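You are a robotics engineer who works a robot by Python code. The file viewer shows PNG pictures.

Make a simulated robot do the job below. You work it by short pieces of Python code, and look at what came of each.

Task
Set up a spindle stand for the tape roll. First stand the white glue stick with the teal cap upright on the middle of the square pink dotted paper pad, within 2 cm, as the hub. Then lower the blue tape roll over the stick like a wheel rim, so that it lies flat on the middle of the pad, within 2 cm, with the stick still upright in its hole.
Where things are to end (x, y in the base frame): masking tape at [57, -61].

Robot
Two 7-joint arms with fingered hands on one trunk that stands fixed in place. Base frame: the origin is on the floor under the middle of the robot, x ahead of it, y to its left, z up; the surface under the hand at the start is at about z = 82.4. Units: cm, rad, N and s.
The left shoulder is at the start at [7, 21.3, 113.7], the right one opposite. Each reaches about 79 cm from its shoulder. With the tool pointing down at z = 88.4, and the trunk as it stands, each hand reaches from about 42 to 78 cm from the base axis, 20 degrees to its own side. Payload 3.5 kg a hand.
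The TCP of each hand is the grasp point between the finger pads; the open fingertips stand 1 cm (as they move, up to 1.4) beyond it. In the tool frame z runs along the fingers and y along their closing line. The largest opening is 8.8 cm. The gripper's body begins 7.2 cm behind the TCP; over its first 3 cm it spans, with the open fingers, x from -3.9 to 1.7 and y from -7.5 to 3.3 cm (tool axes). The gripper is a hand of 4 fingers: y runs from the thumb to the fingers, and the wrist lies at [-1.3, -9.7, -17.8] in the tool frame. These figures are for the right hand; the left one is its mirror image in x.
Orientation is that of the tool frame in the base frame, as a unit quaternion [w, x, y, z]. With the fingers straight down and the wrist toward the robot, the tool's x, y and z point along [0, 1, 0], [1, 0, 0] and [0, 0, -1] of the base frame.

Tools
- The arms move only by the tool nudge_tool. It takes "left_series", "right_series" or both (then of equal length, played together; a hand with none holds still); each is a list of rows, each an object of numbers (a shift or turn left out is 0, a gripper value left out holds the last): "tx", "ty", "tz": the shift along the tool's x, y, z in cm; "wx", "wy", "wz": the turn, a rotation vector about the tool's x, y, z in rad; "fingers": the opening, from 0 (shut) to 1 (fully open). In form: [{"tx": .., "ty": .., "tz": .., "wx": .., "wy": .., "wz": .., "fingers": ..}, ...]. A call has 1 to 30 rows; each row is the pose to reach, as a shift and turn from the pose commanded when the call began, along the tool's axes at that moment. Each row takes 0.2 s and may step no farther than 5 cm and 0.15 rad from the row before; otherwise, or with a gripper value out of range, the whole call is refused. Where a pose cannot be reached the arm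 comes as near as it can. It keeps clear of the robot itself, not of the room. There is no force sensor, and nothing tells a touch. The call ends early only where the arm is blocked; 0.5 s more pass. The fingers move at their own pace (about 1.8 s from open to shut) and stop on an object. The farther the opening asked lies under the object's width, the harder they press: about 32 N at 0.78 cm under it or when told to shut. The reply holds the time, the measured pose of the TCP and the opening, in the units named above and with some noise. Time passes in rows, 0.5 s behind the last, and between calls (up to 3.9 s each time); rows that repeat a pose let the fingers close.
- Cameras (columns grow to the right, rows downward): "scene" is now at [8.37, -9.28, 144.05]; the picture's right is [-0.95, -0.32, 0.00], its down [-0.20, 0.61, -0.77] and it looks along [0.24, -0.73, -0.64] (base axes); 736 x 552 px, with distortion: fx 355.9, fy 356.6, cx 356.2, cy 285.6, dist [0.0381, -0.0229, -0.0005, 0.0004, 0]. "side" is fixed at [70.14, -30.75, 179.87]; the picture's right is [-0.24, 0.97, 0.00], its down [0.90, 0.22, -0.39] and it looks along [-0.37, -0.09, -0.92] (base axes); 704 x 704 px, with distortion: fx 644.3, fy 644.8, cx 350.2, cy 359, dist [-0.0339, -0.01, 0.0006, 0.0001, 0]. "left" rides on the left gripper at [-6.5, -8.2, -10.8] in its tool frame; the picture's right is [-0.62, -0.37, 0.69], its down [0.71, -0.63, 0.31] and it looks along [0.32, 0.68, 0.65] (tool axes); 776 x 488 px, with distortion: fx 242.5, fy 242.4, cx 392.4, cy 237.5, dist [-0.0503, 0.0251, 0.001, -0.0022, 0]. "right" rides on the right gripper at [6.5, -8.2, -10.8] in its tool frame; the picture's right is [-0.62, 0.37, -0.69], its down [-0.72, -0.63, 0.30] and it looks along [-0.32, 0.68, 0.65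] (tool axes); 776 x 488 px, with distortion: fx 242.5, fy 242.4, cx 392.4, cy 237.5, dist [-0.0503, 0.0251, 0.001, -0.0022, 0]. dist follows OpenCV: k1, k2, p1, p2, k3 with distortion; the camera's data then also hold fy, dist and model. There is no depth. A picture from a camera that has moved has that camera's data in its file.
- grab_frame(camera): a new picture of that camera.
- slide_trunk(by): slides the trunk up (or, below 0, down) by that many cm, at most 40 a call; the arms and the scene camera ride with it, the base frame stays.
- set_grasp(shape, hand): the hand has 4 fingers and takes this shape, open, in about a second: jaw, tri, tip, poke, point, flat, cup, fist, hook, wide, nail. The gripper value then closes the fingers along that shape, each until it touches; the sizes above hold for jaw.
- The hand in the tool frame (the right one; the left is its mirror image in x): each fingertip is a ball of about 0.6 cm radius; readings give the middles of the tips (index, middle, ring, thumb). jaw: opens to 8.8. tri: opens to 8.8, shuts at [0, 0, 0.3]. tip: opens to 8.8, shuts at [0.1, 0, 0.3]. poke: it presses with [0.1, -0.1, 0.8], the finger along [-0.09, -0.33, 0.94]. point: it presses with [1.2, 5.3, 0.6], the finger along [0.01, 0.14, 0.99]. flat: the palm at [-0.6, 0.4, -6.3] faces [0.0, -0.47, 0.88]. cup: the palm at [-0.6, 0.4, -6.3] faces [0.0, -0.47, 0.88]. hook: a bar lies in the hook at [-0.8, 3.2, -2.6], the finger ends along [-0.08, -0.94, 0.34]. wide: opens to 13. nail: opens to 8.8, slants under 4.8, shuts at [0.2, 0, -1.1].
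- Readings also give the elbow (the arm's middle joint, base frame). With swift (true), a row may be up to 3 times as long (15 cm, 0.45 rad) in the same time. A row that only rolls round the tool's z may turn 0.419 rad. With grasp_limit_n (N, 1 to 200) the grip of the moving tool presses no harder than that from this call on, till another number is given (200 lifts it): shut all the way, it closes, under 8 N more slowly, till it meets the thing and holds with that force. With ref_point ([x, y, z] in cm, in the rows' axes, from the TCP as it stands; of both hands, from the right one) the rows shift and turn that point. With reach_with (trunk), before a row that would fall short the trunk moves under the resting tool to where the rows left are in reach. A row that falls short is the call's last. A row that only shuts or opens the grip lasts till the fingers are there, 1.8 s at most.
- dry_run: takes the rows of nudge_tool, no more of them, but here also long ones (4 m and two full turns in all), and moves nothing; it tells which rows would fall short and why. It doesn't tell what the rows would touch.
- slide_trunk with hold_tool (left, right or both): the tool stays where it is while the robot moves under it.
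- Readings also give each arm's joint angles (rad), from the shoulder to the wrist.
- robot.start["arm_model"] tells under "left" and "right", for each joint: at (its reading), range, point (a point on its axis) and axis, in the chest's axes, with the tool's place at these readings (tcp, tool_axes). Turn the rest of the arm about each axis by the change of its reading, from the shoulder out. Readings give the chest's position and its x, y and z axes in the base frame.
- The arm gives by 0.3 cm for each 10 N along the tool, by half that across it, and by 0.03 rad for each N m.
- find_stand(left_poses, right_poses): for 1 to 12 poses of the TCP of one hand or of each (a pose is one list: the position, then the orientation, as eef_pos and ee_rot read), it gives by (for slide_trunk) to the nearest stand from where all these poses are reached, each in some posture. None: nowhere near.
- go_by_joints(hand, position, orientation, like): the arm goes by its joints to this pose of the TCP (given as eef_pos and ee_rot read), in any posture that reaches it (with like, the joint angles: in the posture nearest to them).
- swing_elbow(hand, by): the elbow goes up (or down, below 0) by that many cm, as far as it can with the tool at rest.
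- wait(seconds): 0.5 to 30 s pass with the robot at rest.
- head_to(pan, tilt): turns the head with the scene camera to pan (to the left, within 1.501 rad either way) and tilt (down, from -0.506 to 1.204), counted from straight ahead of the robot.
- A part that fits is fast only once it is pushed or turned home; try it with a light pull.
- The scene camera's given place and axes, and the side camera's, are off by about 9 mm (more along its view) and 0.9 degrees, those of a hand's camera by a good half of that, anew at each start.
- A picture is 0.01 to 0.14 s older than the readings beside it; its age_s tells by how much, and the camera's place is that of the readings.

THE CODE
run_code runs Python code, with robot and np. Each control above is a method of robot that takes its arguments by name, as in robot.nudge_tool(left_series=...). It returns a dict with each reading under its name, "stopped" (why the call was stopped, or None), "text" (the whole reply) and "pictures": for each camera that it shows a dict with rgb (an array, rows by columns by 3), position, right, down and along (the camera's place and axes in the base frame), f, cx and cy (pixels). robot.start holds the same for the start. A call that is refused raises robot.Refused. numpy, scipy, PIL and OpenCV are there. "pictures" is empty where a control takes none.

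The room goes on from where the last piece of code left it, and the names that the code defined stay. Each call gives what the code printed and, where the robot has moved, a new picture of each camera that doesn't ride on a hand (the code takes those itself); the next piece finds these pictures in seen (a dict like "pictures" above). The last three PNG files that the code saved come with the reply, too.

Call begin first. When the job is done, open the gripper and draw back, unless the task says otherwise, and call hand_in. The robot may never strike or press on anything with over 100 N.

Request:
begin()

```text
The code runs in /workdir/runs/start0.
time: 0.0
left_eef_pos: [55.7, -6.22, 113.0]
left_ee_rot: [-0.001, 0.708, 0.707, 0.0]
left_finger_gap: 8.74
left_shape: jaw
left_fingertips: [[-0.48, 4.89, 0.24], [0.89, 4.98, 0.31], [2.35, 4.98, 0.03], [0.0, -4.98, 0.12]]
left_joint angles: [2.48, -0.216, 0.949, 1.18, 1.016, -0.485, -0.117]
left_elbow: [25.56, 12.73, 135.04]
right_eef_pos: [32.25, -48.19, 111.14]
right_ee_rot: [-0.001, 0.707, 0.708, 0.001]
right_finger_gap: 8.76
right_shape: jaw
right_fingertips: [[0.45, 4.98, 0.16], [-0.9, 5.0, 0.24], [-2.36, 5.01, 0.04], [-0.02, -4.99, 0.04]]
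right_joint angles: [2.805, 0.091, -1.475, 1.99, -1.176, -0.466, -0.576]
right_elbow: [17.05, -26.97, 141.26]
trunk travel left (down, up): [-70.0, 14.0]
chest position: [0.34, -0.21, 113.56]
chest axes: [[1.0, 0.0002, -0.0024], [-0.0002, 1.0, 0.0017], [0.0024, -0.0017, 1.0]]
head pan, tilt: [-1.25, 0.691]
at 0 s; pictures: scene, side
```

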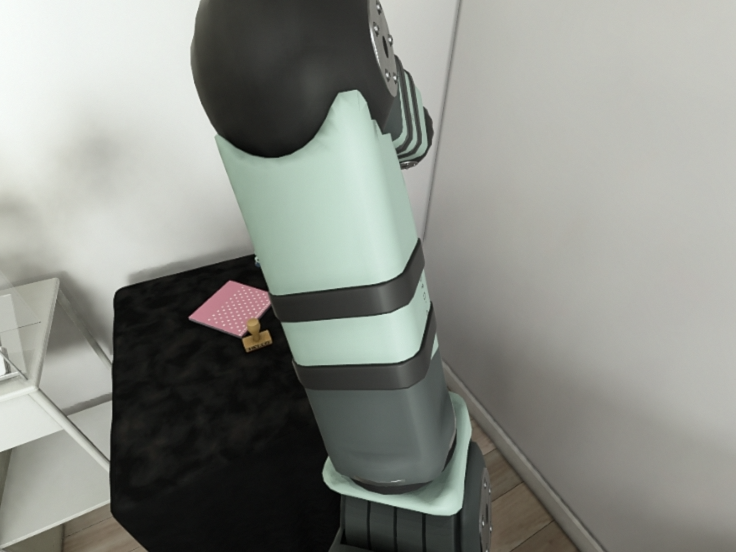

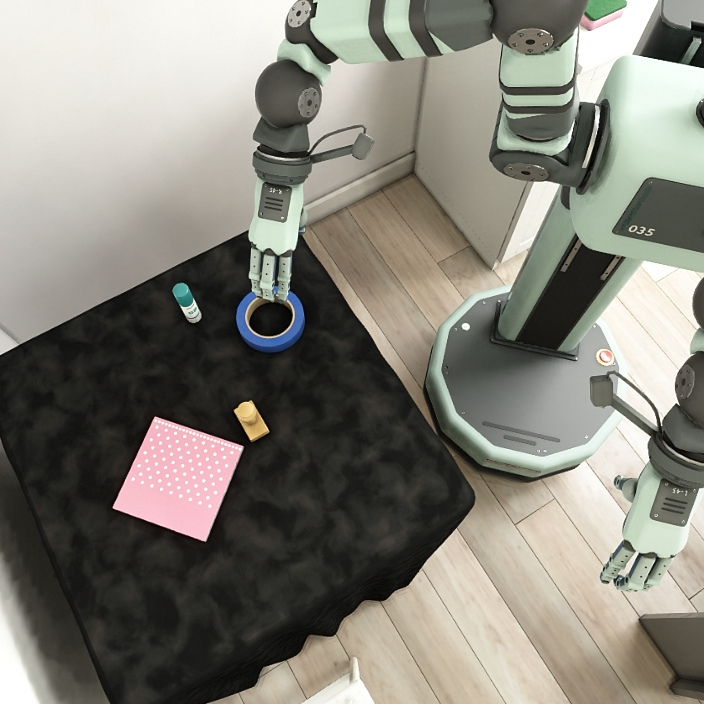

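```python
import numpy as np, cv2, json
from PIL import Image
s=robot.start
for k,v in s.items():
    if k=='pictures':
        for c,p in v.items():
            print(c,{a:(b if a!='rgb' else b.shape) for a,b in p.items()})
    else: print(k,v)
r=robot.grab_frame(camera='right')
print(r.keys())
p=r['pictures']['right']
print({a:(b if a!='rgb' else b.shape) for a,b in p.items()})
Image.fromarray(p['rgb']).resize((1552,976),Image.LANCZOS).save('r.png')
im=s['pictures']['side']['rgb']
Image.fromarray(im[250:570,90:340]).resize((1000,1280),Image.LANCZOS).save('s.png')
```

```text
stopped None
text time: 0.0
left_eef_pos: [55.7, -6.22, 113.0]
left_ee_rot: [-0.001, 0.708, 0.707, 0.0]
left_finger_gap: 8.74
left_shape: jaw
left_fingertips: [[-0.48, 4.89, 0.24], [0.89, 4.98, 0.31], [2.35, 4.98, 0.03], [0.0, -4.98, 0.12]]
left_joint angles: [2.48, -0.216, 0.949, 1.18, 1.016, -0.485, -0.117]
left_elbow: [25.56, 12.73, 135.04]
right_eef_pos: [32.25, -48.19, 111.14]
right_ee_rot: [-0.001, 0.707, 0.708, 0.001]
right_finger_gap: 8.76
right_shape: jaw
right_fingertips: [[0.45, 4.98, 0.16], [-0.9, 5.0, 0.24], [-2.36, 5.01, 0.04], [-0.02, -4.99, 0.04]]
right_joint angles: [2.805, 0.091, -1.475, 1.99, -1.176, -0.466, -0.576]
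right_elbow: [17.05, -26.97, 141.26]
trunk travel left (down, up): [-70.0, 14.0]
chest position: [0.34, -0.21, 113.56]
chest axes: [[1.0, 0.0002, -0.0024], [-0.0002, 1.0, 0.0017], [0.0024, -0.0017, 1.0]]
head pan, tilt: [-1.25, 0.691]
time 0.0
left_eef_pos [55.7, -6.22, 113.0]
left_ee_rot [-0.001, 0.708, 0.707, 0.0]
left_finger_gap 8.74
left_shape jaw
left_fingertips [[-0.48, 4.89, 0.24], [0.89, 4.98, 0.31], [2.35, 4.98, 0.03], [0.0, -4.98, 0.12]]
left_joint angles [2.48, -0.216, 0.949, 1.18, 1.016, -0.485, -0.117]
left_elbow [25.56, 12.73, 135.04]
right_eef_pos [32.25, -48.19, 111.14]
right_ee_rot [-0.001, 0.707, 0.708, 0.001]
right_finger_gap 8.76
right_shape jaw
right_fingertips [[0.45, 4.98, 0.16], [-0.9, 5.0, 0.24], [-2.36, 5.01, 0.04], [-0.02, -4.99, 0.04]]
right_joint angles [2.805, 0.091, -1.475, 1.99, -1.176, -0.466, -0.576]
right_elbow [17.05, -26.97, 141.26]
trunk travel left (down, up) [-70.0, 14.0]
chest position [0.34, -0.21, 113.56]
chest axes [[1.0, 0.0002, -0.0024], [-0.0002, 1.0, 0.0017], [0.0024, -0.0017, 1.0]]
head pan, tilt [-1.25, 0.691]
scene {'position': array([  8.37,  -9.28, 144.05]), 'right': array([-0.9487, -0.3163,  0.0018]), 'down': array([-0.2033,  0.6056, -0.7694]), 'along': array([ 0.2423, -0.7303, -0.6388]), 'f': 355.9, 'cx': 356.2, 'cy': 285.6, 'fy': 356.6, 'dist': array([ 0.0381, -0.0229, -0.0005,  0.0004,  0.    ]), 'model': 'radial', 'age_s': 0.031, 'rgb': (552, 736, 3)}
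right {'position': array([ 23.98, -41.69, 121.91]), 'right': array([ 0.3703, -0.6202,  0.6916]), 'down': array([-0.6303, -0.7146, -0.3034]), 'along': array([ 0.6823, -0.3236, -0.6556]), 'f': 242.5, 'cx': 392.4, 'cy': 237.5, 'fy': 242.4, 'dist': array([-0.0503,  0.0251,  0.001 , -0.0022,  0.    ]), 'model': 'radial', 'age_s': 0.019, 'rgb': (488, 776, 3)}
left {'position': array([ 47.48, -12.72, 123.65]), 'right': array([-0.3695, -0.6197, -0.6924]), 'down': array([-0.6306,  0.7145, -0.3029]), 'along': array([ 0.6825,  0.3248, -0.6548]), 'f': 242.5, 'cx': 392.4, 'cy': 237.5, 'fy': 242.4, 'dist': array([-0.0503,  0.0251,  0.001 , -0.0022,  0.    ]), 'model': 'radial', 'age_s': 0.049, 'rgb': (488, 776, 3)}
side {'position': array([ 70.14, -30.75, 179.87]), 'right': array([-0.2405,  0.9706,  0.    ]), 'down': array([ 0.8956,  0.2219, -0.3857]), 'along': array([-0.3743, -0.0928, -0.9226]), 'f': 644.3, 'cx': 350.2, 'cy': 359.0, 'fy': 644.8, 'dist': array([-0.0339, -0.01  ,  0.0006,  0.0001,  0.    ]), 'model': 'radial', 'age_s': 0.053, 'rgb': (704, 704, 3)}
arm_model {'left': {'at': [2.48099, -0.21712, 0.94911, 1.17967, 1.01665, -0.48538, -0.11659], 'range': [[-1.15192, 2.96706], [-0.40143, 2.56563], [-2.56563, 2.56563], [0.03491, 2.51327], [-1.46608, 1.46608], [-2.00713, 2.00713], [-3.00197, 3.00197]], 'point': [[6.72, 14.74, 0.01], [6.72, 21.49, 0.0], [12.01, 19.59, 6.84], [25.37, 12.87, 21.38], [38.87, -4.91, 20.41], [45.41, -4.52, 17.34], [48.73, -4.53, 12.96]], 'axis': [[0.0, -1.0, 0.0017], [-0.7911, 0.0011, 0.6117], [-0.5974, 0.2141, -0.7729], [0.7198, 0.568, -0.399], [0.4174, 0.1051, 0.9026], [0.0929, -0.993, 0.0727], [-0.6048, 0.0017, 0.7964]], 'slides': [False, False, False, False, False, False, False], 'tcp': [55.16, -5.82, -0.4], 'tool_axes': [[-0.0003, 1.0, -0.0024],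 [1.0, 0.0003, 0.0037], [0.0037, -0.0024, -1.0]]}, 'right': {'at': [2.80405, 0.09076, -1.47411, 1.98985, -1.17583, -0.4667, -0.57666], 'range': [[-1.15192, 2.96706], [-0.40143, 2.56563], [-2.56563, 2.56563], [0.03491, 2.51327], [-1.46608, 1.46608], [-2.00713, 2.00713], [-3.00197, 3.00197]], 'point': [[6.72, -14.34, 0.06], [6.72, -21.09, 0.07], [9.62, -21.88, 8.4], [16.56, -26.58, 27.49], [15.79, -47.25, 19.03], [21.87, -49.03, 15.54], [25.2, -49.04, 11.16]], 'axis': [[0.0, -1.0, 0.0017], [0.9444, -0.0006, -0.3288], [0.3275, -0.089, 0.9407], [0.9429, 0.0955, -0.3192], [-0.3242, 0.4847, -0.8124], [-0.4339, -0.8393, -0.3276], [0.6049, -0.0019, -0.7963]], 'slides': [False, False, False, False, False, False, False], 'tcp': [31.63, -47.82, -2.21], 'tool_axes': [[-0.0003, 1.0, -0.0026], [1.0, 0.0003, 0.0039], [0.0039, -0.0026, -1.0]]}}
dict_keys(['stopped', 'text', 'taken', 'pictures'])
{'position': array([ 23.98, -41.69, 121.91]), 'right': array([ 0.3703, -0.6202,  0.6916]), 'down': array([-0.6303, -0.7146, -0.3034]), 'along': array([ 0.6823, -0.3236, -0.6556]), 'f': 242.5, 'cx': 392.4, 'cy': 237.5, 'fy': 242.4, 'dist': array([-0.0503,  0.0251,  0.001 , -0.0022,  0.    ]), 'model': 'radial', 'age_s': 0.019, 'rgb': (488, 776, 3)}
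at 0 s; pictures: r.png, s.png
```

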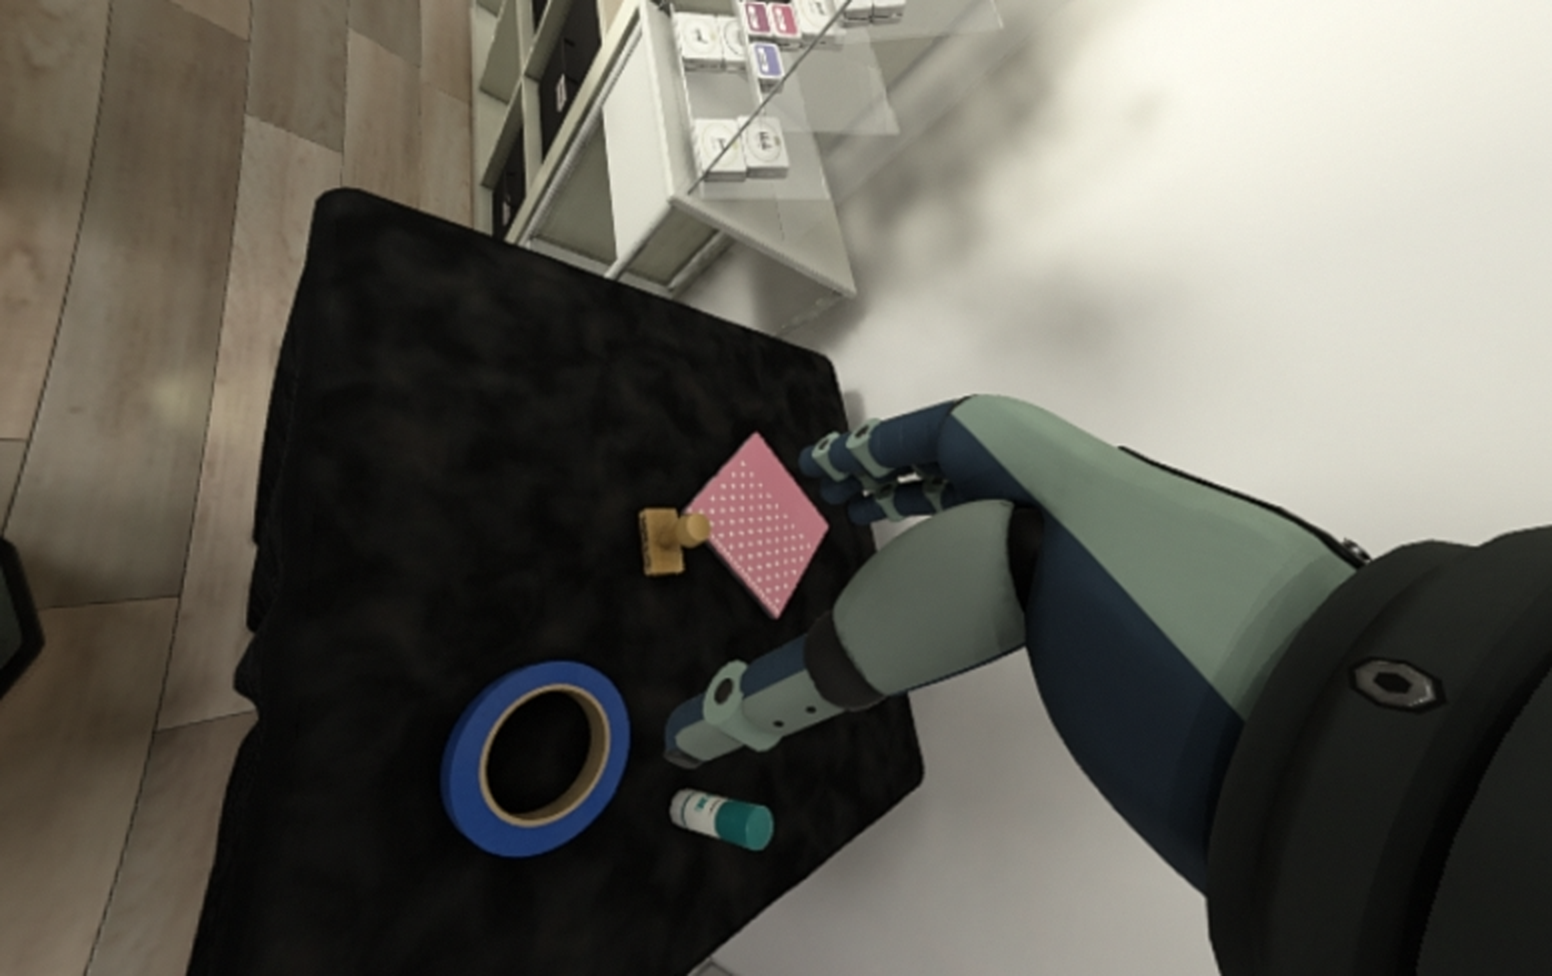

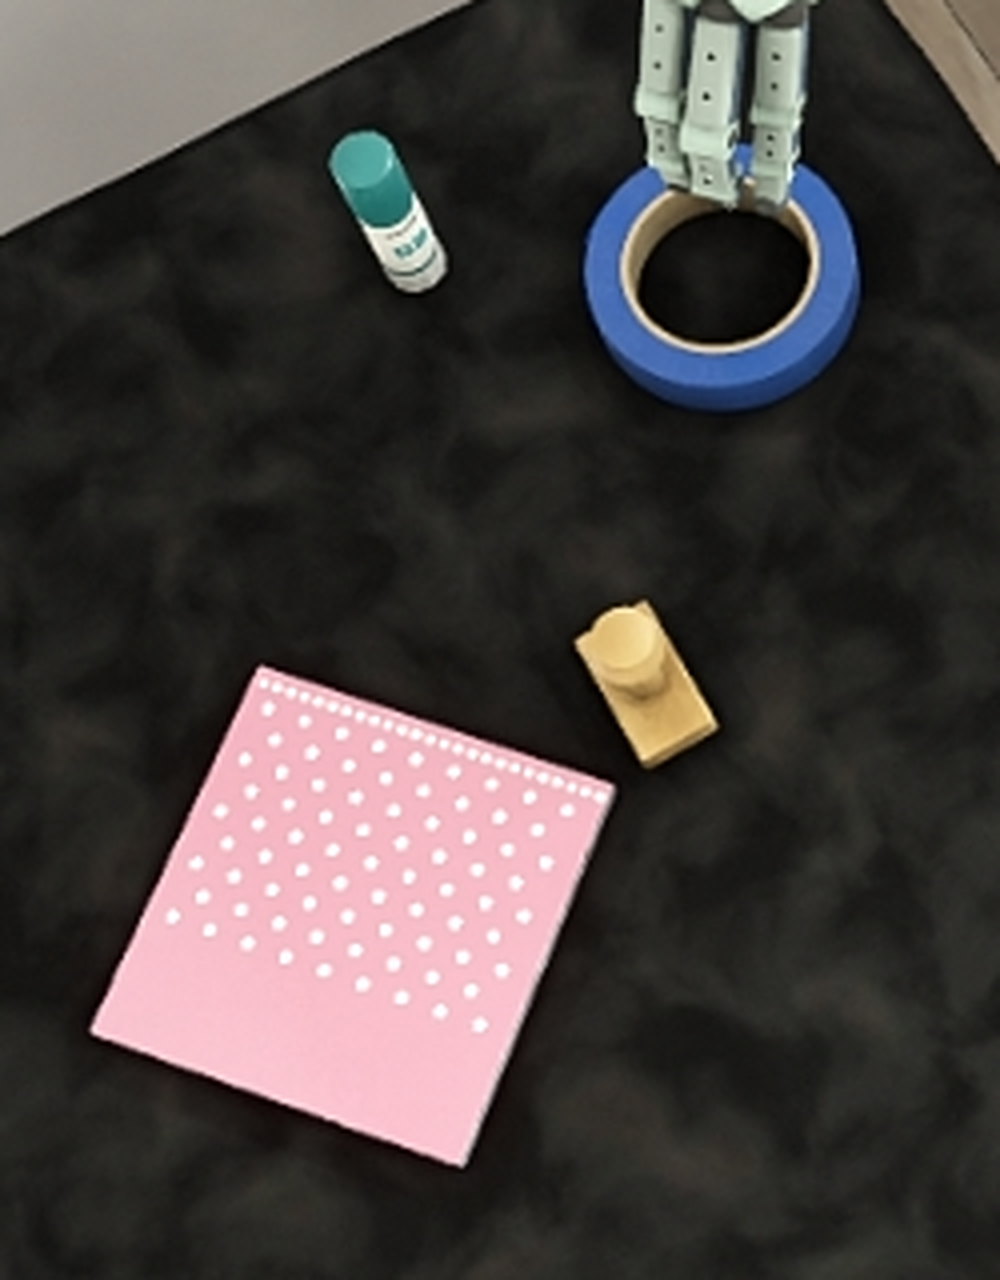

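```python
from scipy.spatial.transform import Rotation as Rot
def Kof(p): return np.array([[p['f'],0,p['cx']],[0,p.get('fy',p['f']),p['cy']],[0,0,1.]])
def Rof(p): return np.array([p['right'],p['down'],p['along']]).T
def ray(p,uv):
    n=cv2.undistortPointsIter(np.array([[uv]],float),Kof(p),np.array(p['dist'],float),None,None,(cv2.TERM_CRITERIA_COUNT|cv2.TERM_CRITERIA_EPS,100,1e-9))[0,0]
    d=Rof(p)@np.array([n[0],n[1],1]); return np.array(p['position'],float),d/np.linalg.norm(d)
def onz(p,uv,z):
    o,d=ray(p,uv); return o+d*(z-o[2])/d[2]
def proj(p,X):
    X=np.atleast_2d(np.array(X,float)); c=(X-p['position'])@np.linalg.inv(Rof(p)).T
    return cv2.projectPoints(c,np.zeros(3),np.zeros(3),Kof(p),np.array(p['dist'],float))[0][:,0]
def tri(*obs):
    A=np.zeros((3,3));b=np.zeros(3);rs=[]
    for p,uv in obs:
        o,d=ray(p,uv);M=np.eye(3)-np.outer(d,d);A+=M;b+=M@o;rs.append((o,M))
    X=np.linalg.solve(A,b); return X.round(2),[round(float(np.linalg.norm(M@(X-o))),2) for o,M in rs]
S0=s['pictures']['side'];R0=p;C0=s['pictures']['scene']
sp=lambda x,y:(90+(x+.5)/4-.5,250+(y+.5)/4-.5)
rp=lambda x,y:((x+.5)/2-.5,(y+.5)/2-.5)
pairs={'padA':(sp(260,666),rp(778,616)),'padB':(sp(615,786),rp(684,510)),'padC':(sp(465,1166),rp(757,433)),'padD':(sp(91,1031),rp(829,526)),
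'gluetop':(sp(362,159),rp(759,828)),'tapetop':(sp(718,268),rp(544,755)),'stamptop':(sp(623,636),rp(696,528))}
for k,(a,b) in pairs.items():
    print(k,tri((S0,a),(R0,b)),onz(S0,a,83).round(1),onz(R0,b,83).round(1))
print(onz(S0,sp(418,268),82.4),onz(R0,rp(684,808),82.4))
for q in [(585,266),(852,266),(620,268),(820,268)]: print(onz(S0,sp(*q),85))
```

```text
padA (array([ 48.18, -67.31,  84.94]), [0.02, 0.02]) [ 47.7 -68.1  83. ] [ 49.4 -68.6  83. ]
padB (array([ 49.32, -52.69,  84.72]), [0.08, 0.08]) [ 49. -53.  83.] [ 50.5 -53.3  83. ]
padC (array([ 63.99, -53.98,  84.46]), [0.27, 0.27]) [ 63.9 -54.1  83. ] [ 65.6 -54.8  83. ]
padD (array([ 62.81, -68.72,  84.57]), [0.09, 0.09]) [ 62.7 -69.2  83. ] [ 64.5 -70.   83. ]
gluetop (array([ 30.08, -67.46,  93.16]), [0.1, 0.1]) [ 25.3 -71.9  83. ] [ 32.3 -76.4  83. ]
tapetop (array([ 27.83, -54.86,  85.65]), [0.01, 0.01]) [ 26.6 -55.5  83. ] [ 28.1 -55.8  83. ]
stamptop (array([ 45.11, -52.76,  90.32]), [0.03, 0.03]) [ 43.1 -54.5  83. ] [ 50.  -55.4  83. ]
[ 29.40714906 -68.02393966  82.4       ] [ 30.39254992 -68.62641539  82.4       ]
[ 28.75918113 -60.37097656  85.        ]
[ 26.1270946  -49.71081283  85.        ]
[ 28.50155772 -58.94382184  85.        ]
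[ 26.53064516 -50.96189104  85.        ]
at 0 s; pictures: none, as the robot has not moved
```

```python
for q in [(0,355),(247,231),(303,225),(475,497),(107,703),(0,440)]: print('table',q,onz(S0,q,82.4).round(1))
for q in [(305,222),(414,170),(500,262)]: print('floor',q,onz(S0,q,0).round(1))
for q in [(115,290),(255,254),(110,505)]: print('tableC',q,onz(C0,q,82.4).round(1))
for q in [(325,190),(828,355),(922,775),(690,975),(190,975)]: print('tableR',q,onz(R0,rp(*q),82.4).round(1))
def q2R(q): return Rot.from_quat([q[1],q[2],q[3],q[0]]).as_matrix()
def R2q(R):
    q=Rot.from_matrix(R).as_quat(); return [float(q[3]),float(q[0]),float(q[1]),float(q[2])]
Rdown=np.array([[0,1,0],[1,0,0],[0,0,-1.]]).T
def Ryaw(deg,tx=0,ty=0):
    return Rot.from_euler('z',deg,degrees=True).as_matrix()@Rdown@Rot.from_euler('x',tx,degrees=True).as_matrix()@Rot.from_euler('y',ty,degrees=True).as_matrix()
for yaw in [0,-20,-40,-60,-80]:
    for P in [[30,-68,90],[57,-61,91],[57,-61,100]]:
        print(yaw,P,robot.find_stand(right_poses=[P+R2q(Ryaw(yaw))])['text'][:200])
```

```text
table (0, 355) [ 43.9 -97.3  82.4]
table (247, 231) [ 10.9 -64.5  82.4]
table (303, 225) [  7.3 -55.1  82.4]
table (475, 497) [ 48.  -16.9  82.4]
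table (107, 703) [ 87.7 -60.5  82.4]
table (0, 440) [ 57.3 -90.8  82.4]
floor (305, 222) [-47.2 -75.3   0. ]
floor (414, 170) [-77.  -44.5   0. ]
floor (500, 262) [-47.5  -9.9   0. ]
tableC (115, 290) [ 91.4 -57.8  82.4]
tableC (255, 254) [ 65.5 -84.2  82.4]
tableC (110, 505) [ 51.  -17.5  82.4]
tableR (325, 190) [ 48.4 -17.2  82.4]
tableR (828, 355) [ 90.5 -56.9  82.4]
tableR (922, 775) [ 48.  -99.8  82.4]
tableR (690, 975) [ 22.1 -75.5  82.4]
tableR (190, 975) [ 15.4 -48.4  82.4]
0 [30, -68, 90] by: 0.0
0 [57, -61, 91] by: None
0 [57, -61, 100] by: None
-20 [30, -68, 90] by: 0.0
-20 [57, -61, 91] by: 0.0
-20 [57, -61, 100] by: 0.0
-40 [30, -68, 90] by: 0.0
-40 [57, -61, 91] by: 0.0
-40 [57, -61, 100] by: 0.0
-60 [30, -68, 90] by: 0.0
-60 [57, -61, 91] by: 0.0
-60 [57, -61, 100] by: 0.0
-80 [30, -68, 90] by: 0.0
-80 [57, -61, 91] by: None
-80 [57, -61, 100] by: 0.0
at 0 s; pictures: scene, side
```

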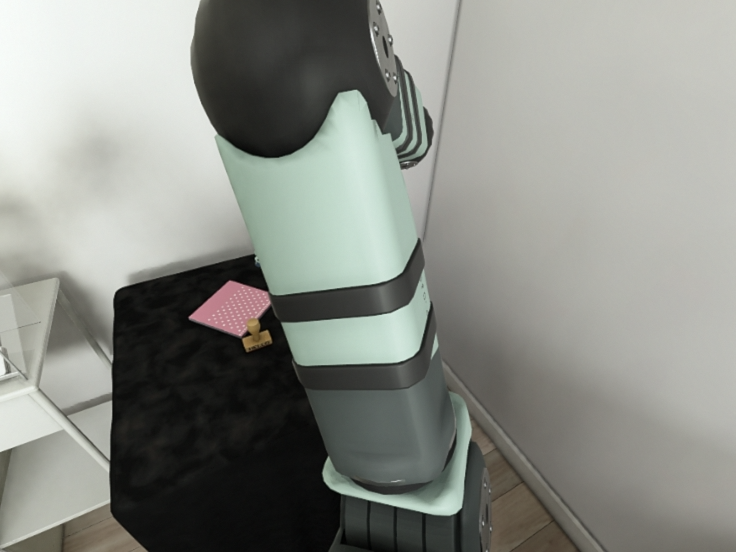

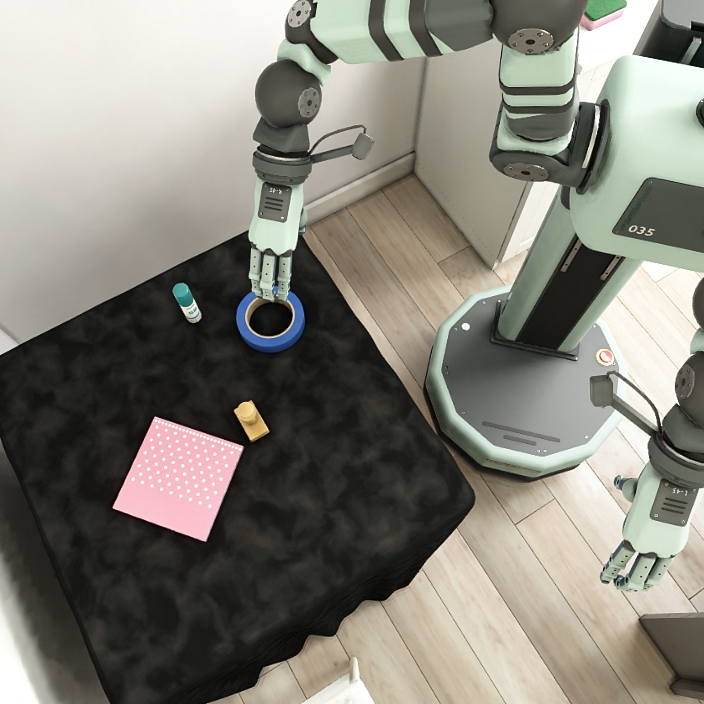

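```python
from scipy.spatial.transform import Slerp
st={'pos':np.array(s['right_eef_pos'],float),'R':q2R(s['right_ee_rot']),'last':s}
def upd(r):
    st['last']=r
    st['mpos']=np.array(r['right_eef_pos'],float); st['mR']=q2R(r['right_ee_rot'])
upd(s)
def rows_to(wps,step=2.5,rstep=0.1,hold=0,fingers=None):
    p0,R0_=st['pos'],st['R']; rows=[]; pa,Ra=p0,R0_
    for pb,Rb in wps:
        pb=np.array(pb,float)
        rv=Rot.from_matrix(Ra.T@Rb).as_rotvec()
        n=int(max(1,np.ceil(np.linalg.norm(pb-pa)/step),np.ceil(np.linalg.norm(rv)/rstep)))
        for i in range(1,n+1):
            t=i/n; P=pa+(pb-pa)*t; R=Ra@Rot.from_rotvec(rv*t).as_matrix()
            d=R0_.T@(P-p0); w=Rot.from_matrix(R0_.T@R).as_rotvec()
            row=dict(zip(['tx','ty','tz','wx','wy','wz'],[float(x) for x in list(d)+list(w)]))
            if fingers is not None: row['fingers']=float(fingers)
            rows.append(row)
        pa,Ra=pb,Rb
    rows+= [dict(rows[-1]) for _ in range(hold)]
    return rows,pa,Ra
def show(r):
    e=np.array(r['right_eef_pos'])-st['pos']; a=Rot.from_matrix(q2R(r['right_ee_rot'])@st['R'].T).as_rotvec()
    print('t',r['time'],'pos',r['right_eef_pos'],'err',e.round(2),'rerr',a.round(3),'gap',r['right_finger_gap'],'elbow',r['right_elbow'],'stopped',r['stopped'])
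def move(pos,R=None,step=2.5,rstep=0.1,hold=1,fingers=None,**kw):
    R=st['R'] if R is None else R
    rows,pb,Rb=rows_to([(pos,R)],step,rstep,hold,fingers)
    r=robot.nudge_tool(right_series=rows,**kw); upd(r); st['pos'],st['R']=pb,Rb; show(r)
    if r['stopped'] or np.linalg.norm(st['mpos']-pb)>1.0: 
        print(r['text']); st['pos'],st['R']=st['mpos'],st['mR']; raise RuntimeError('short')
    return r
def dry(wps,**k):
    rows,_,_=rows_to(wps,step=k.get('step',6),rstep=0.3); print(robot.dry_run(right_series=rows)['text'])
views=[]
def snap(name=None,cams=('right','side','scene')):
    v={'pos':st['mpos'].copy(),'R':st['mR'].copy(),'cpos':st['pos'].copy(),'cR':st['R'].copy(),'read':{k:x for k,x in st['last'].items() if k!='pictures'}}
    for c in cams: v[c]=robot.grab_frame(camera=c)['pictures'][c]
    views.append(v)
    if name: Image.fromarray(v['right']['rgb']).resize((1552,976),Image.LANCZOS).save(name)
    return v
snap()
dry([([30,-55,108],Ryaw(-45)),([45,-52,108],Ryaw(-45)),([57,-61,100],Ryaw(-40)),([57,-61,85],Ryaw(-40))])
move([28,-55,108],Ryaw(-45)); snap('r1.png')
```

```text
every row is in reach
right fingertips at the last pose, as now bent (base frame): [[60.9, -63.8, 84.9], [60.0, -64.9, 84.8], [59.1, -66.0, 85.1], [53.0, -57.8, 85.0]]
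t 2.9 pos [27.81, -54.76, 108.06] err [-0.19  0.24  0.06] rerr [-0.003 -0.003  0.   ] gap 8.76 elbow [21.44, -24.78, 139.36] stopped None
at 3 s; pictures: scene, side, r1.png
```

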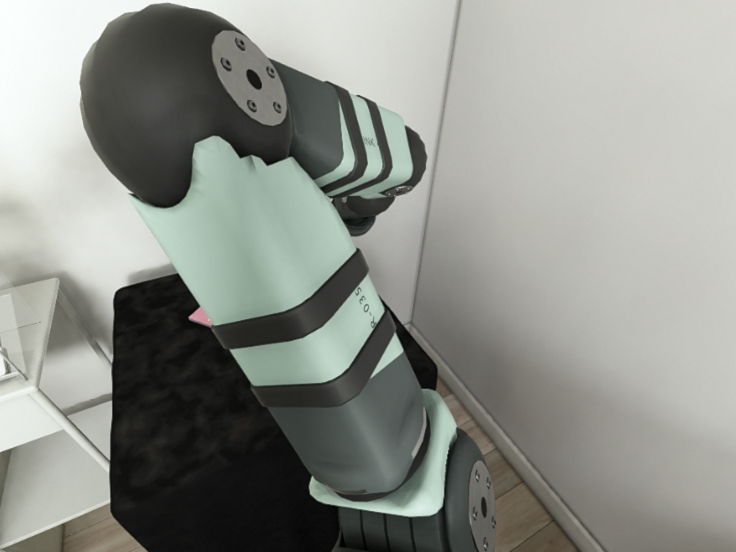

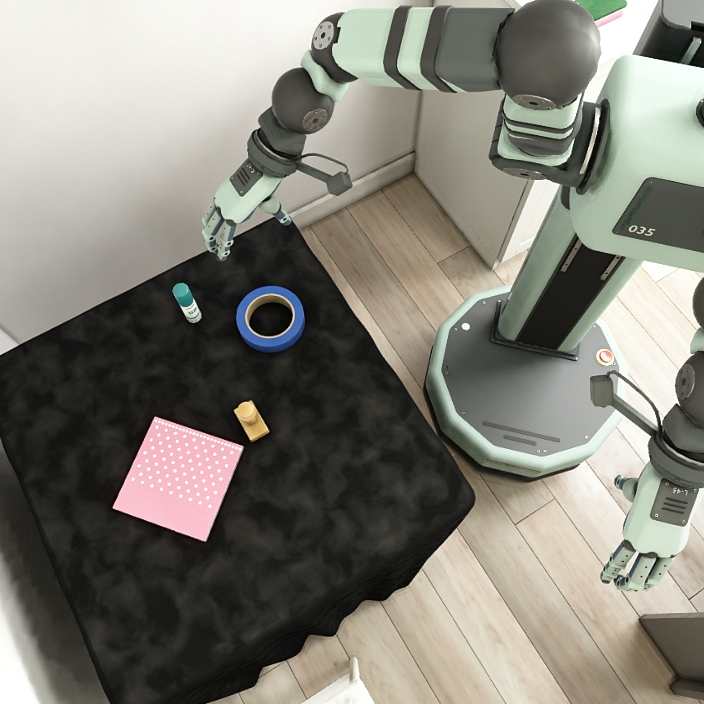

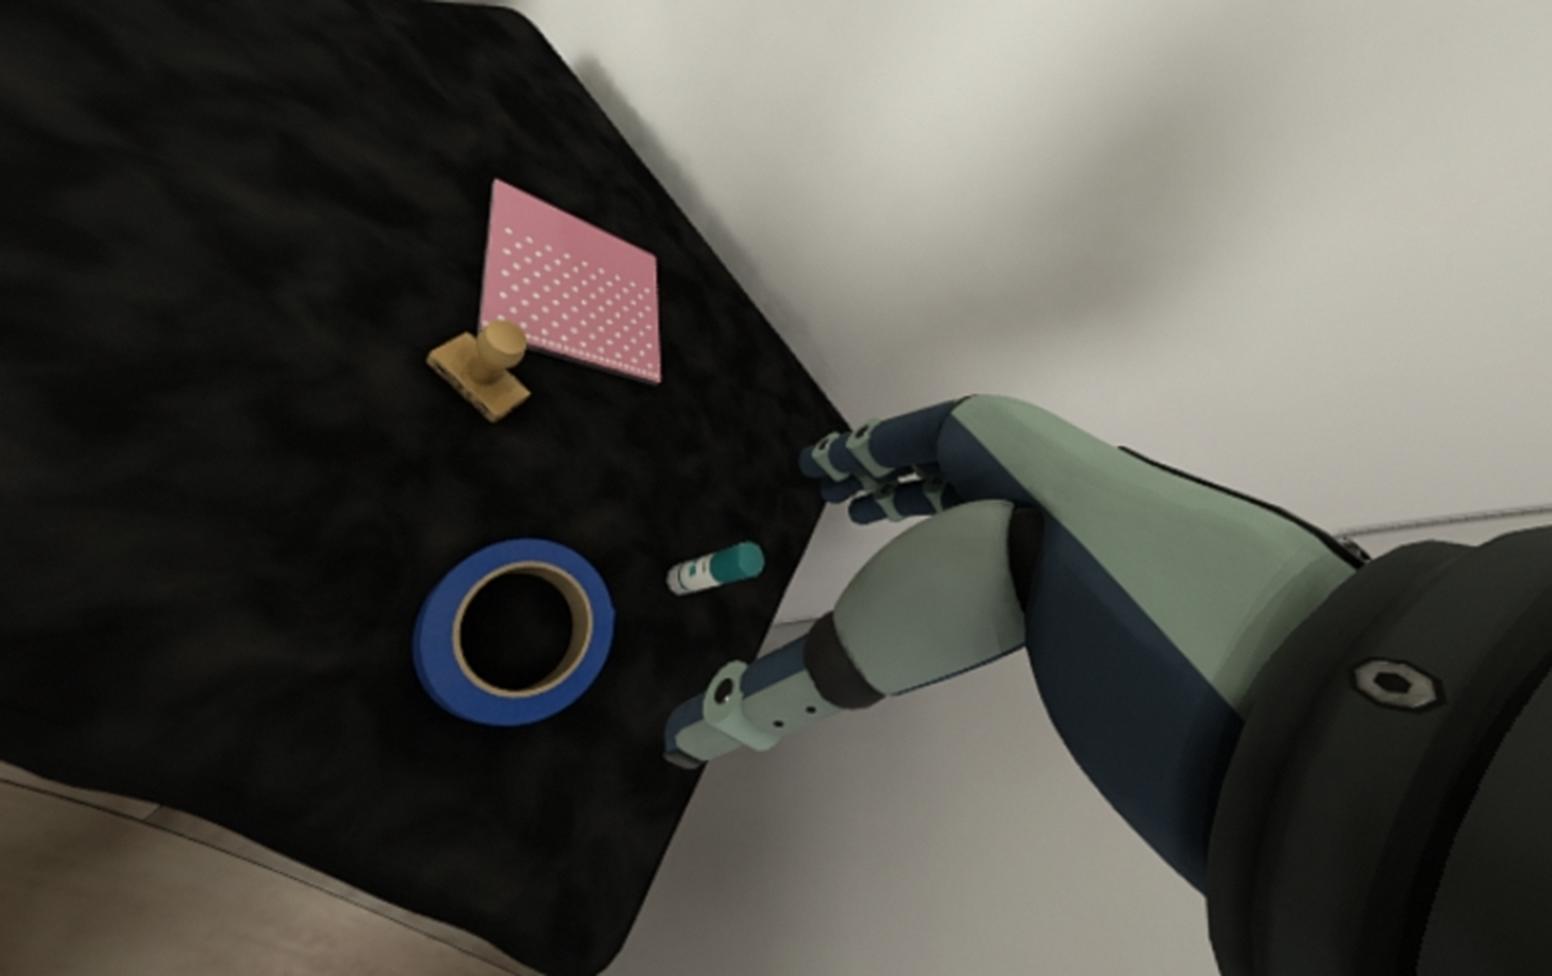

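```python
move([30,-64,101],Ryaw(-75)); snap('r2.png')
move([44,-66,100],Ryaw(-30)); snap('r3.png')
move([56,-60,97],Ryaw(-45)); snap('r4.png')
```

```text
t 4.8 pos [29.76, -63.8, 101.22] err [-0.24  0.2   0.22] rerr [-0.002 -0.002 -0.003] gap 8.76 elbow [27.78, -29.59, 133.14] stopped None
t 7.0 pos [43.6, -65.87, 100.15] err [-0.4   0.13  0.15] rerr [-0.005  0.001 -0.003] gap 8.76 elbow [26.28, -38.21, 129.21] stopped None
t 8.7 pos [55.67, -59.95, 97.18] err [-0.33  0.05  0.18] rerr [-0.001  0.002 -0.001] gap 8.76 elbow [31.6, -32.33, 126.0] stopped None
at 9 s; pictures: scene, side, r2.png, r3.png, r4.png
```

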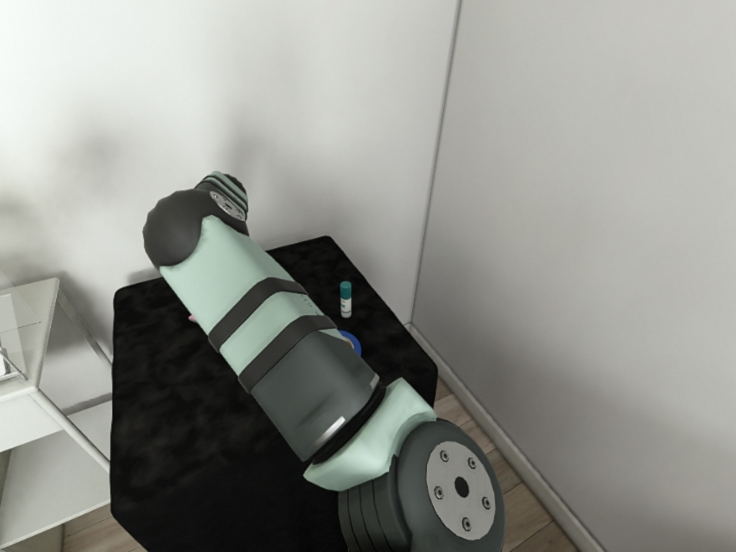

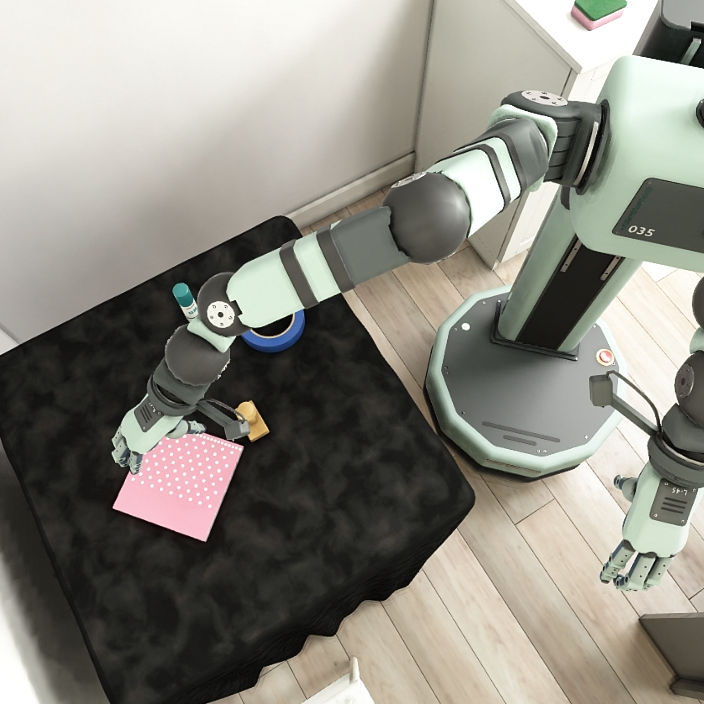

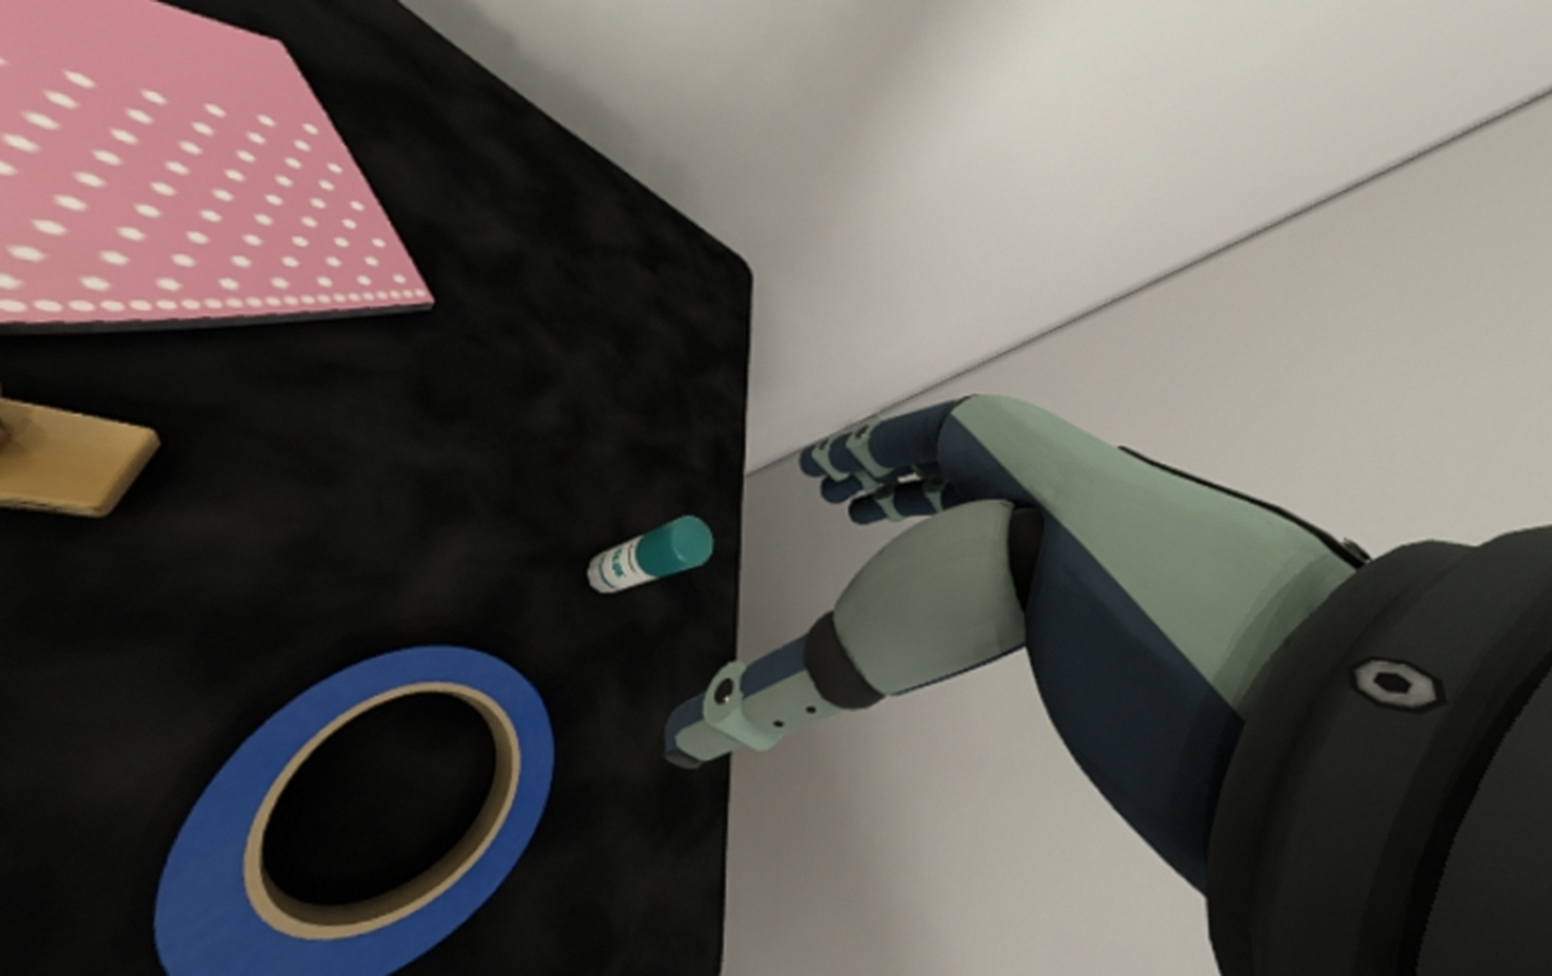

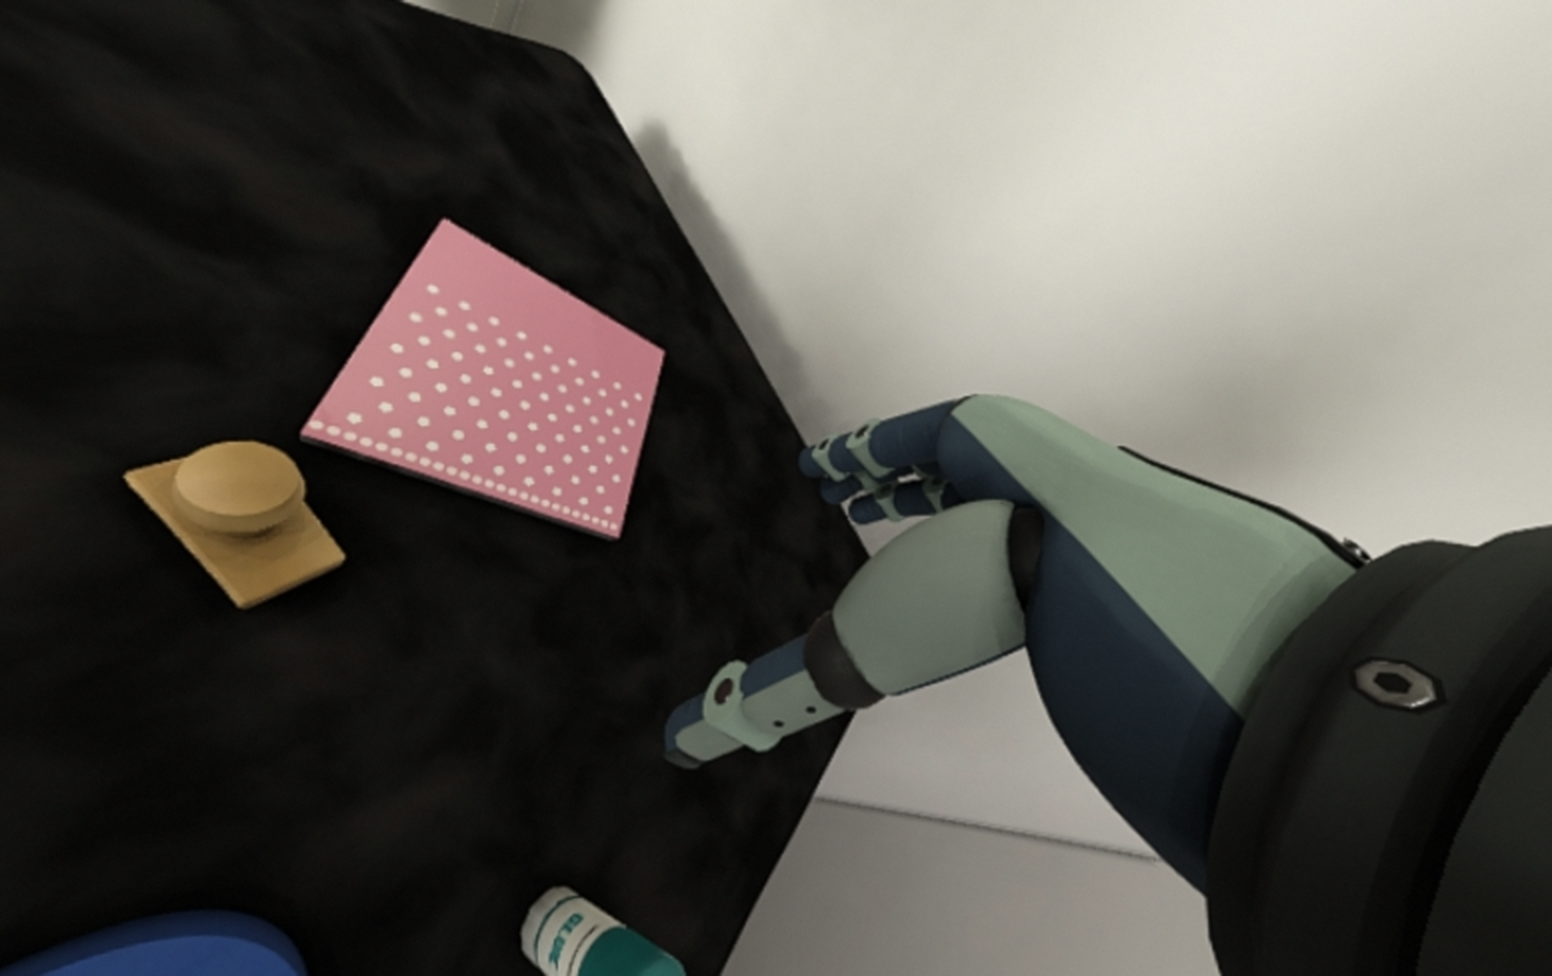

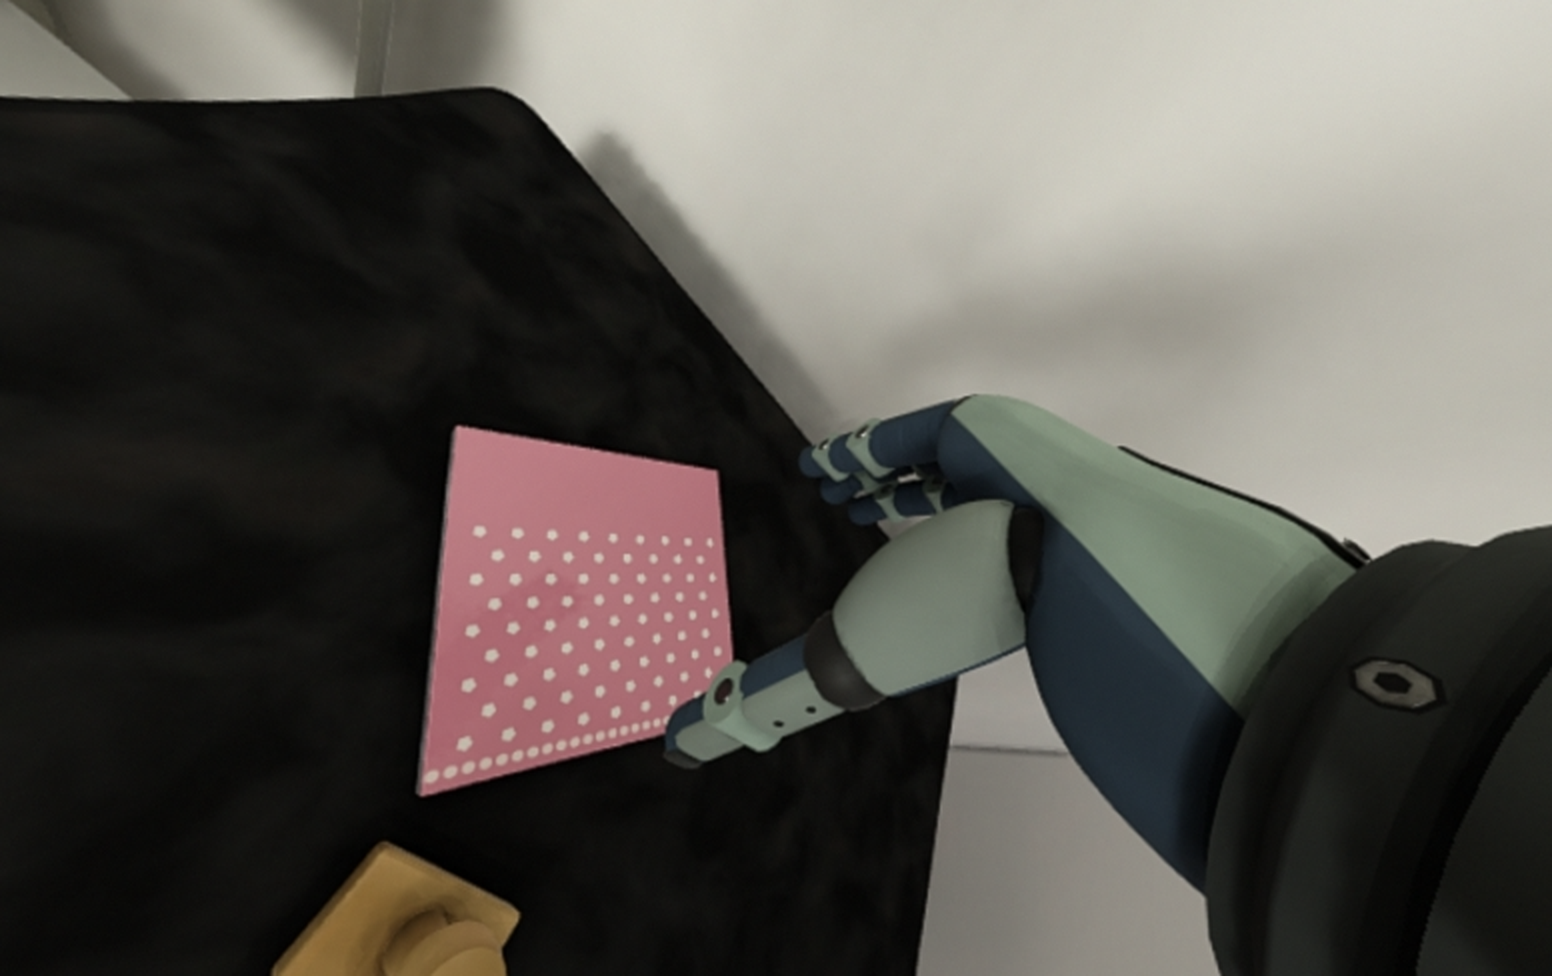

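```python
from scipy.optimize import least_squares
from scipy import ndimage as ndi
def padmask(im):
    f=im.astype(float); m=(f[...,0]>f[...,1]*1.18)&(f[...,0]>110)&(f[...,2]>f[...,1]*0.98)
    lab,n=ndi.label(m); sz=ndi.sum(m,lab,range(1,n+1)); m=lab==(1+np.argmax(sz)); return m
def dots(im):
    m=padmask(im); full=ndi.binary_fill_holes(m); g=im[...,1].astype(float)
    bg=cv2.medianBlur(im[...,1].copy(),15).astype(float); d=(g-bg)*ndi.binary_erosion(full,iterations=1)
    lab,n=ndi.label(d>0.35*np.percentile(d[full],99.5)); out=[]
    for i in range(1,n+1):
        k=lab==i
        if 2<=k.sum()<=150:
            yy,xx=np.nonzero(k); w=d[k]; out.append(((xx*w).sum()/w.sum(),(yy*w).sum()/w.sum()))
    return np.array(out)
def und(p,uv): return cv2.undistortPoints(np.array(uv,float).reshape(-1,1,2),Kof(p),np.array(p['dist'],float))[:,0]
corn={0:{'A':(778,616),'C':(757,433),'D':(829,526)},1:{'A':(660,380),'C':(496,179),'D':(656,256)},2:{'A':(433,300),'D':(282,41)},
3:{'A':(620,537),'B':(302,433),'C':(445,218),'D':(665,352)},4:{'B':(422,795),'C':(457,426),'D':(718,470)}}
scorn={'A':sp(260,666),'B':sp(615,786),'C':sp(465,1166),'D':sp(91,1031)}
gl={0:(759,828),1:(750,560),2:(691,540)}
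def corr(p,x):  # correction in camera frame: x[:3] shift, x[3:] rotvec
    q=dict(p); R=Rof(p); q['position']=np.array(p['position'])+R@x[:3]; R2=R@Rot.from_rotvec(x[3:6]).as_matrix()
    q['right'],q['down'],q['along']=R2.T; return q
names='ABCD'
def unpack(x):
    return x[:6],x[6:12],{n:np.array([x[12+2*i],x[13+2*i],x[20]]) for i,n in enumerate(names)},x[21:24]
def res(x):
    h,sd,P,G=unpack(x); r=[]
    for i,c in corn.items():
        p=corr(views[i]['right'],h)
        for n,uv in c.items(): r+=list((proj(p,P[n])[0]-rp(*uv))/0.7)
        if i in gl: r+=list((proj(p,G)[0]-rp(*gl[i]))/0.7)
    p=corr(S0,sd)
    for n,uv in scorn.items(): r+=list((proj(p,P[n])[0]-uv)/0.5)
    r+=list((proj(p,G)[0]-sp(362,159))/0.5)
    r+=list(h[:3]/0.35)+list(h[3:]/0.006)+list(sd[:3]/0.7)+list(sd[3:]/0.01)
    return np.array(r)
x0=np.r_[np.zeros(12),48.5,-68,49.5,-53,64.5,-54,63.5,-69,83.5,30,-68,92]
o=least_squares(res,x0); h,sd,P,G=unpack(o.x)
np.set_printoptions(suppress=True,precision=3,linewidth=160)
print(h,sd,P,G,np.mean(list(P.values()),0),res(o.x).round(1))
print([np.linalg.norm(P[a]-P[b]) for a,b in ['AB','BC','CD','DA']])
v=views[4]; tips=np.array(v['read']['right_fingertips'])@v['R'].T+v['pos']
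print(proj(v['right'],tips)*2,proj(corr(v['right'],h),tips)*2)
for i in range(5): print(len(dots(views[i]['right']['rgb'])))
print(len(dots(S0['rgb'])))
```

```text
[-0.136 -0.149  0.058 -0.004 -0.001 -0.003] [-0.289  0.174 -0.567 -0.008 -0.003  0.002] {'A': array([ 49.067, -68.385,  83.34 ]), 'B': array([ 50.214, -53.312,  83.34 ]), 'C': array([ 65.249, -54.497,  83.34 ]), 'D': array([ 64.028, -69.647,  83.34 ])} [ 30.427 -68.621  91.596] [ 57.14 -61.46  83.34] [ 0.4  0.5  0.6 -1.2  0.5 -0.4 -0.  -0.5  0.3  1.7 -0.1  0.5 -0.3  1.4 -0.2  0.5  0.5 -0.6 -0.2 -0.7  0.1 -0.2 -0.9 -0.6  0.1 -0.1 -1.   0.3  0.1  0.1  0.
 -0.4  0.2  0.   0.3  0.9  0.3  0.6  0.7 -0.6 -0.9  0.  -0.   0.2 -0.1 -0.2 -0.4 -0.4  0.2 -0.6 -0.1 -0.5 -0.4  0.2 -0.8 -0.8 -0.3  0.2]
[np.float64(15.11637107285537), np.float64(15.08111522249743), np.float64(15.199336045290742), np.float64(15.014172019092303)]
[[812.523 461.512]
 [832.249 487.198]
 [857.974 511.794]
 [689.097 729.537]] [[816.558 463.691]
 [836.16  489.402]
 [861.8   514.058]
 [694.102 734.373]]
82
88
76
104
93
95
at 9 s; pictures: none, as the robot has not moved
```

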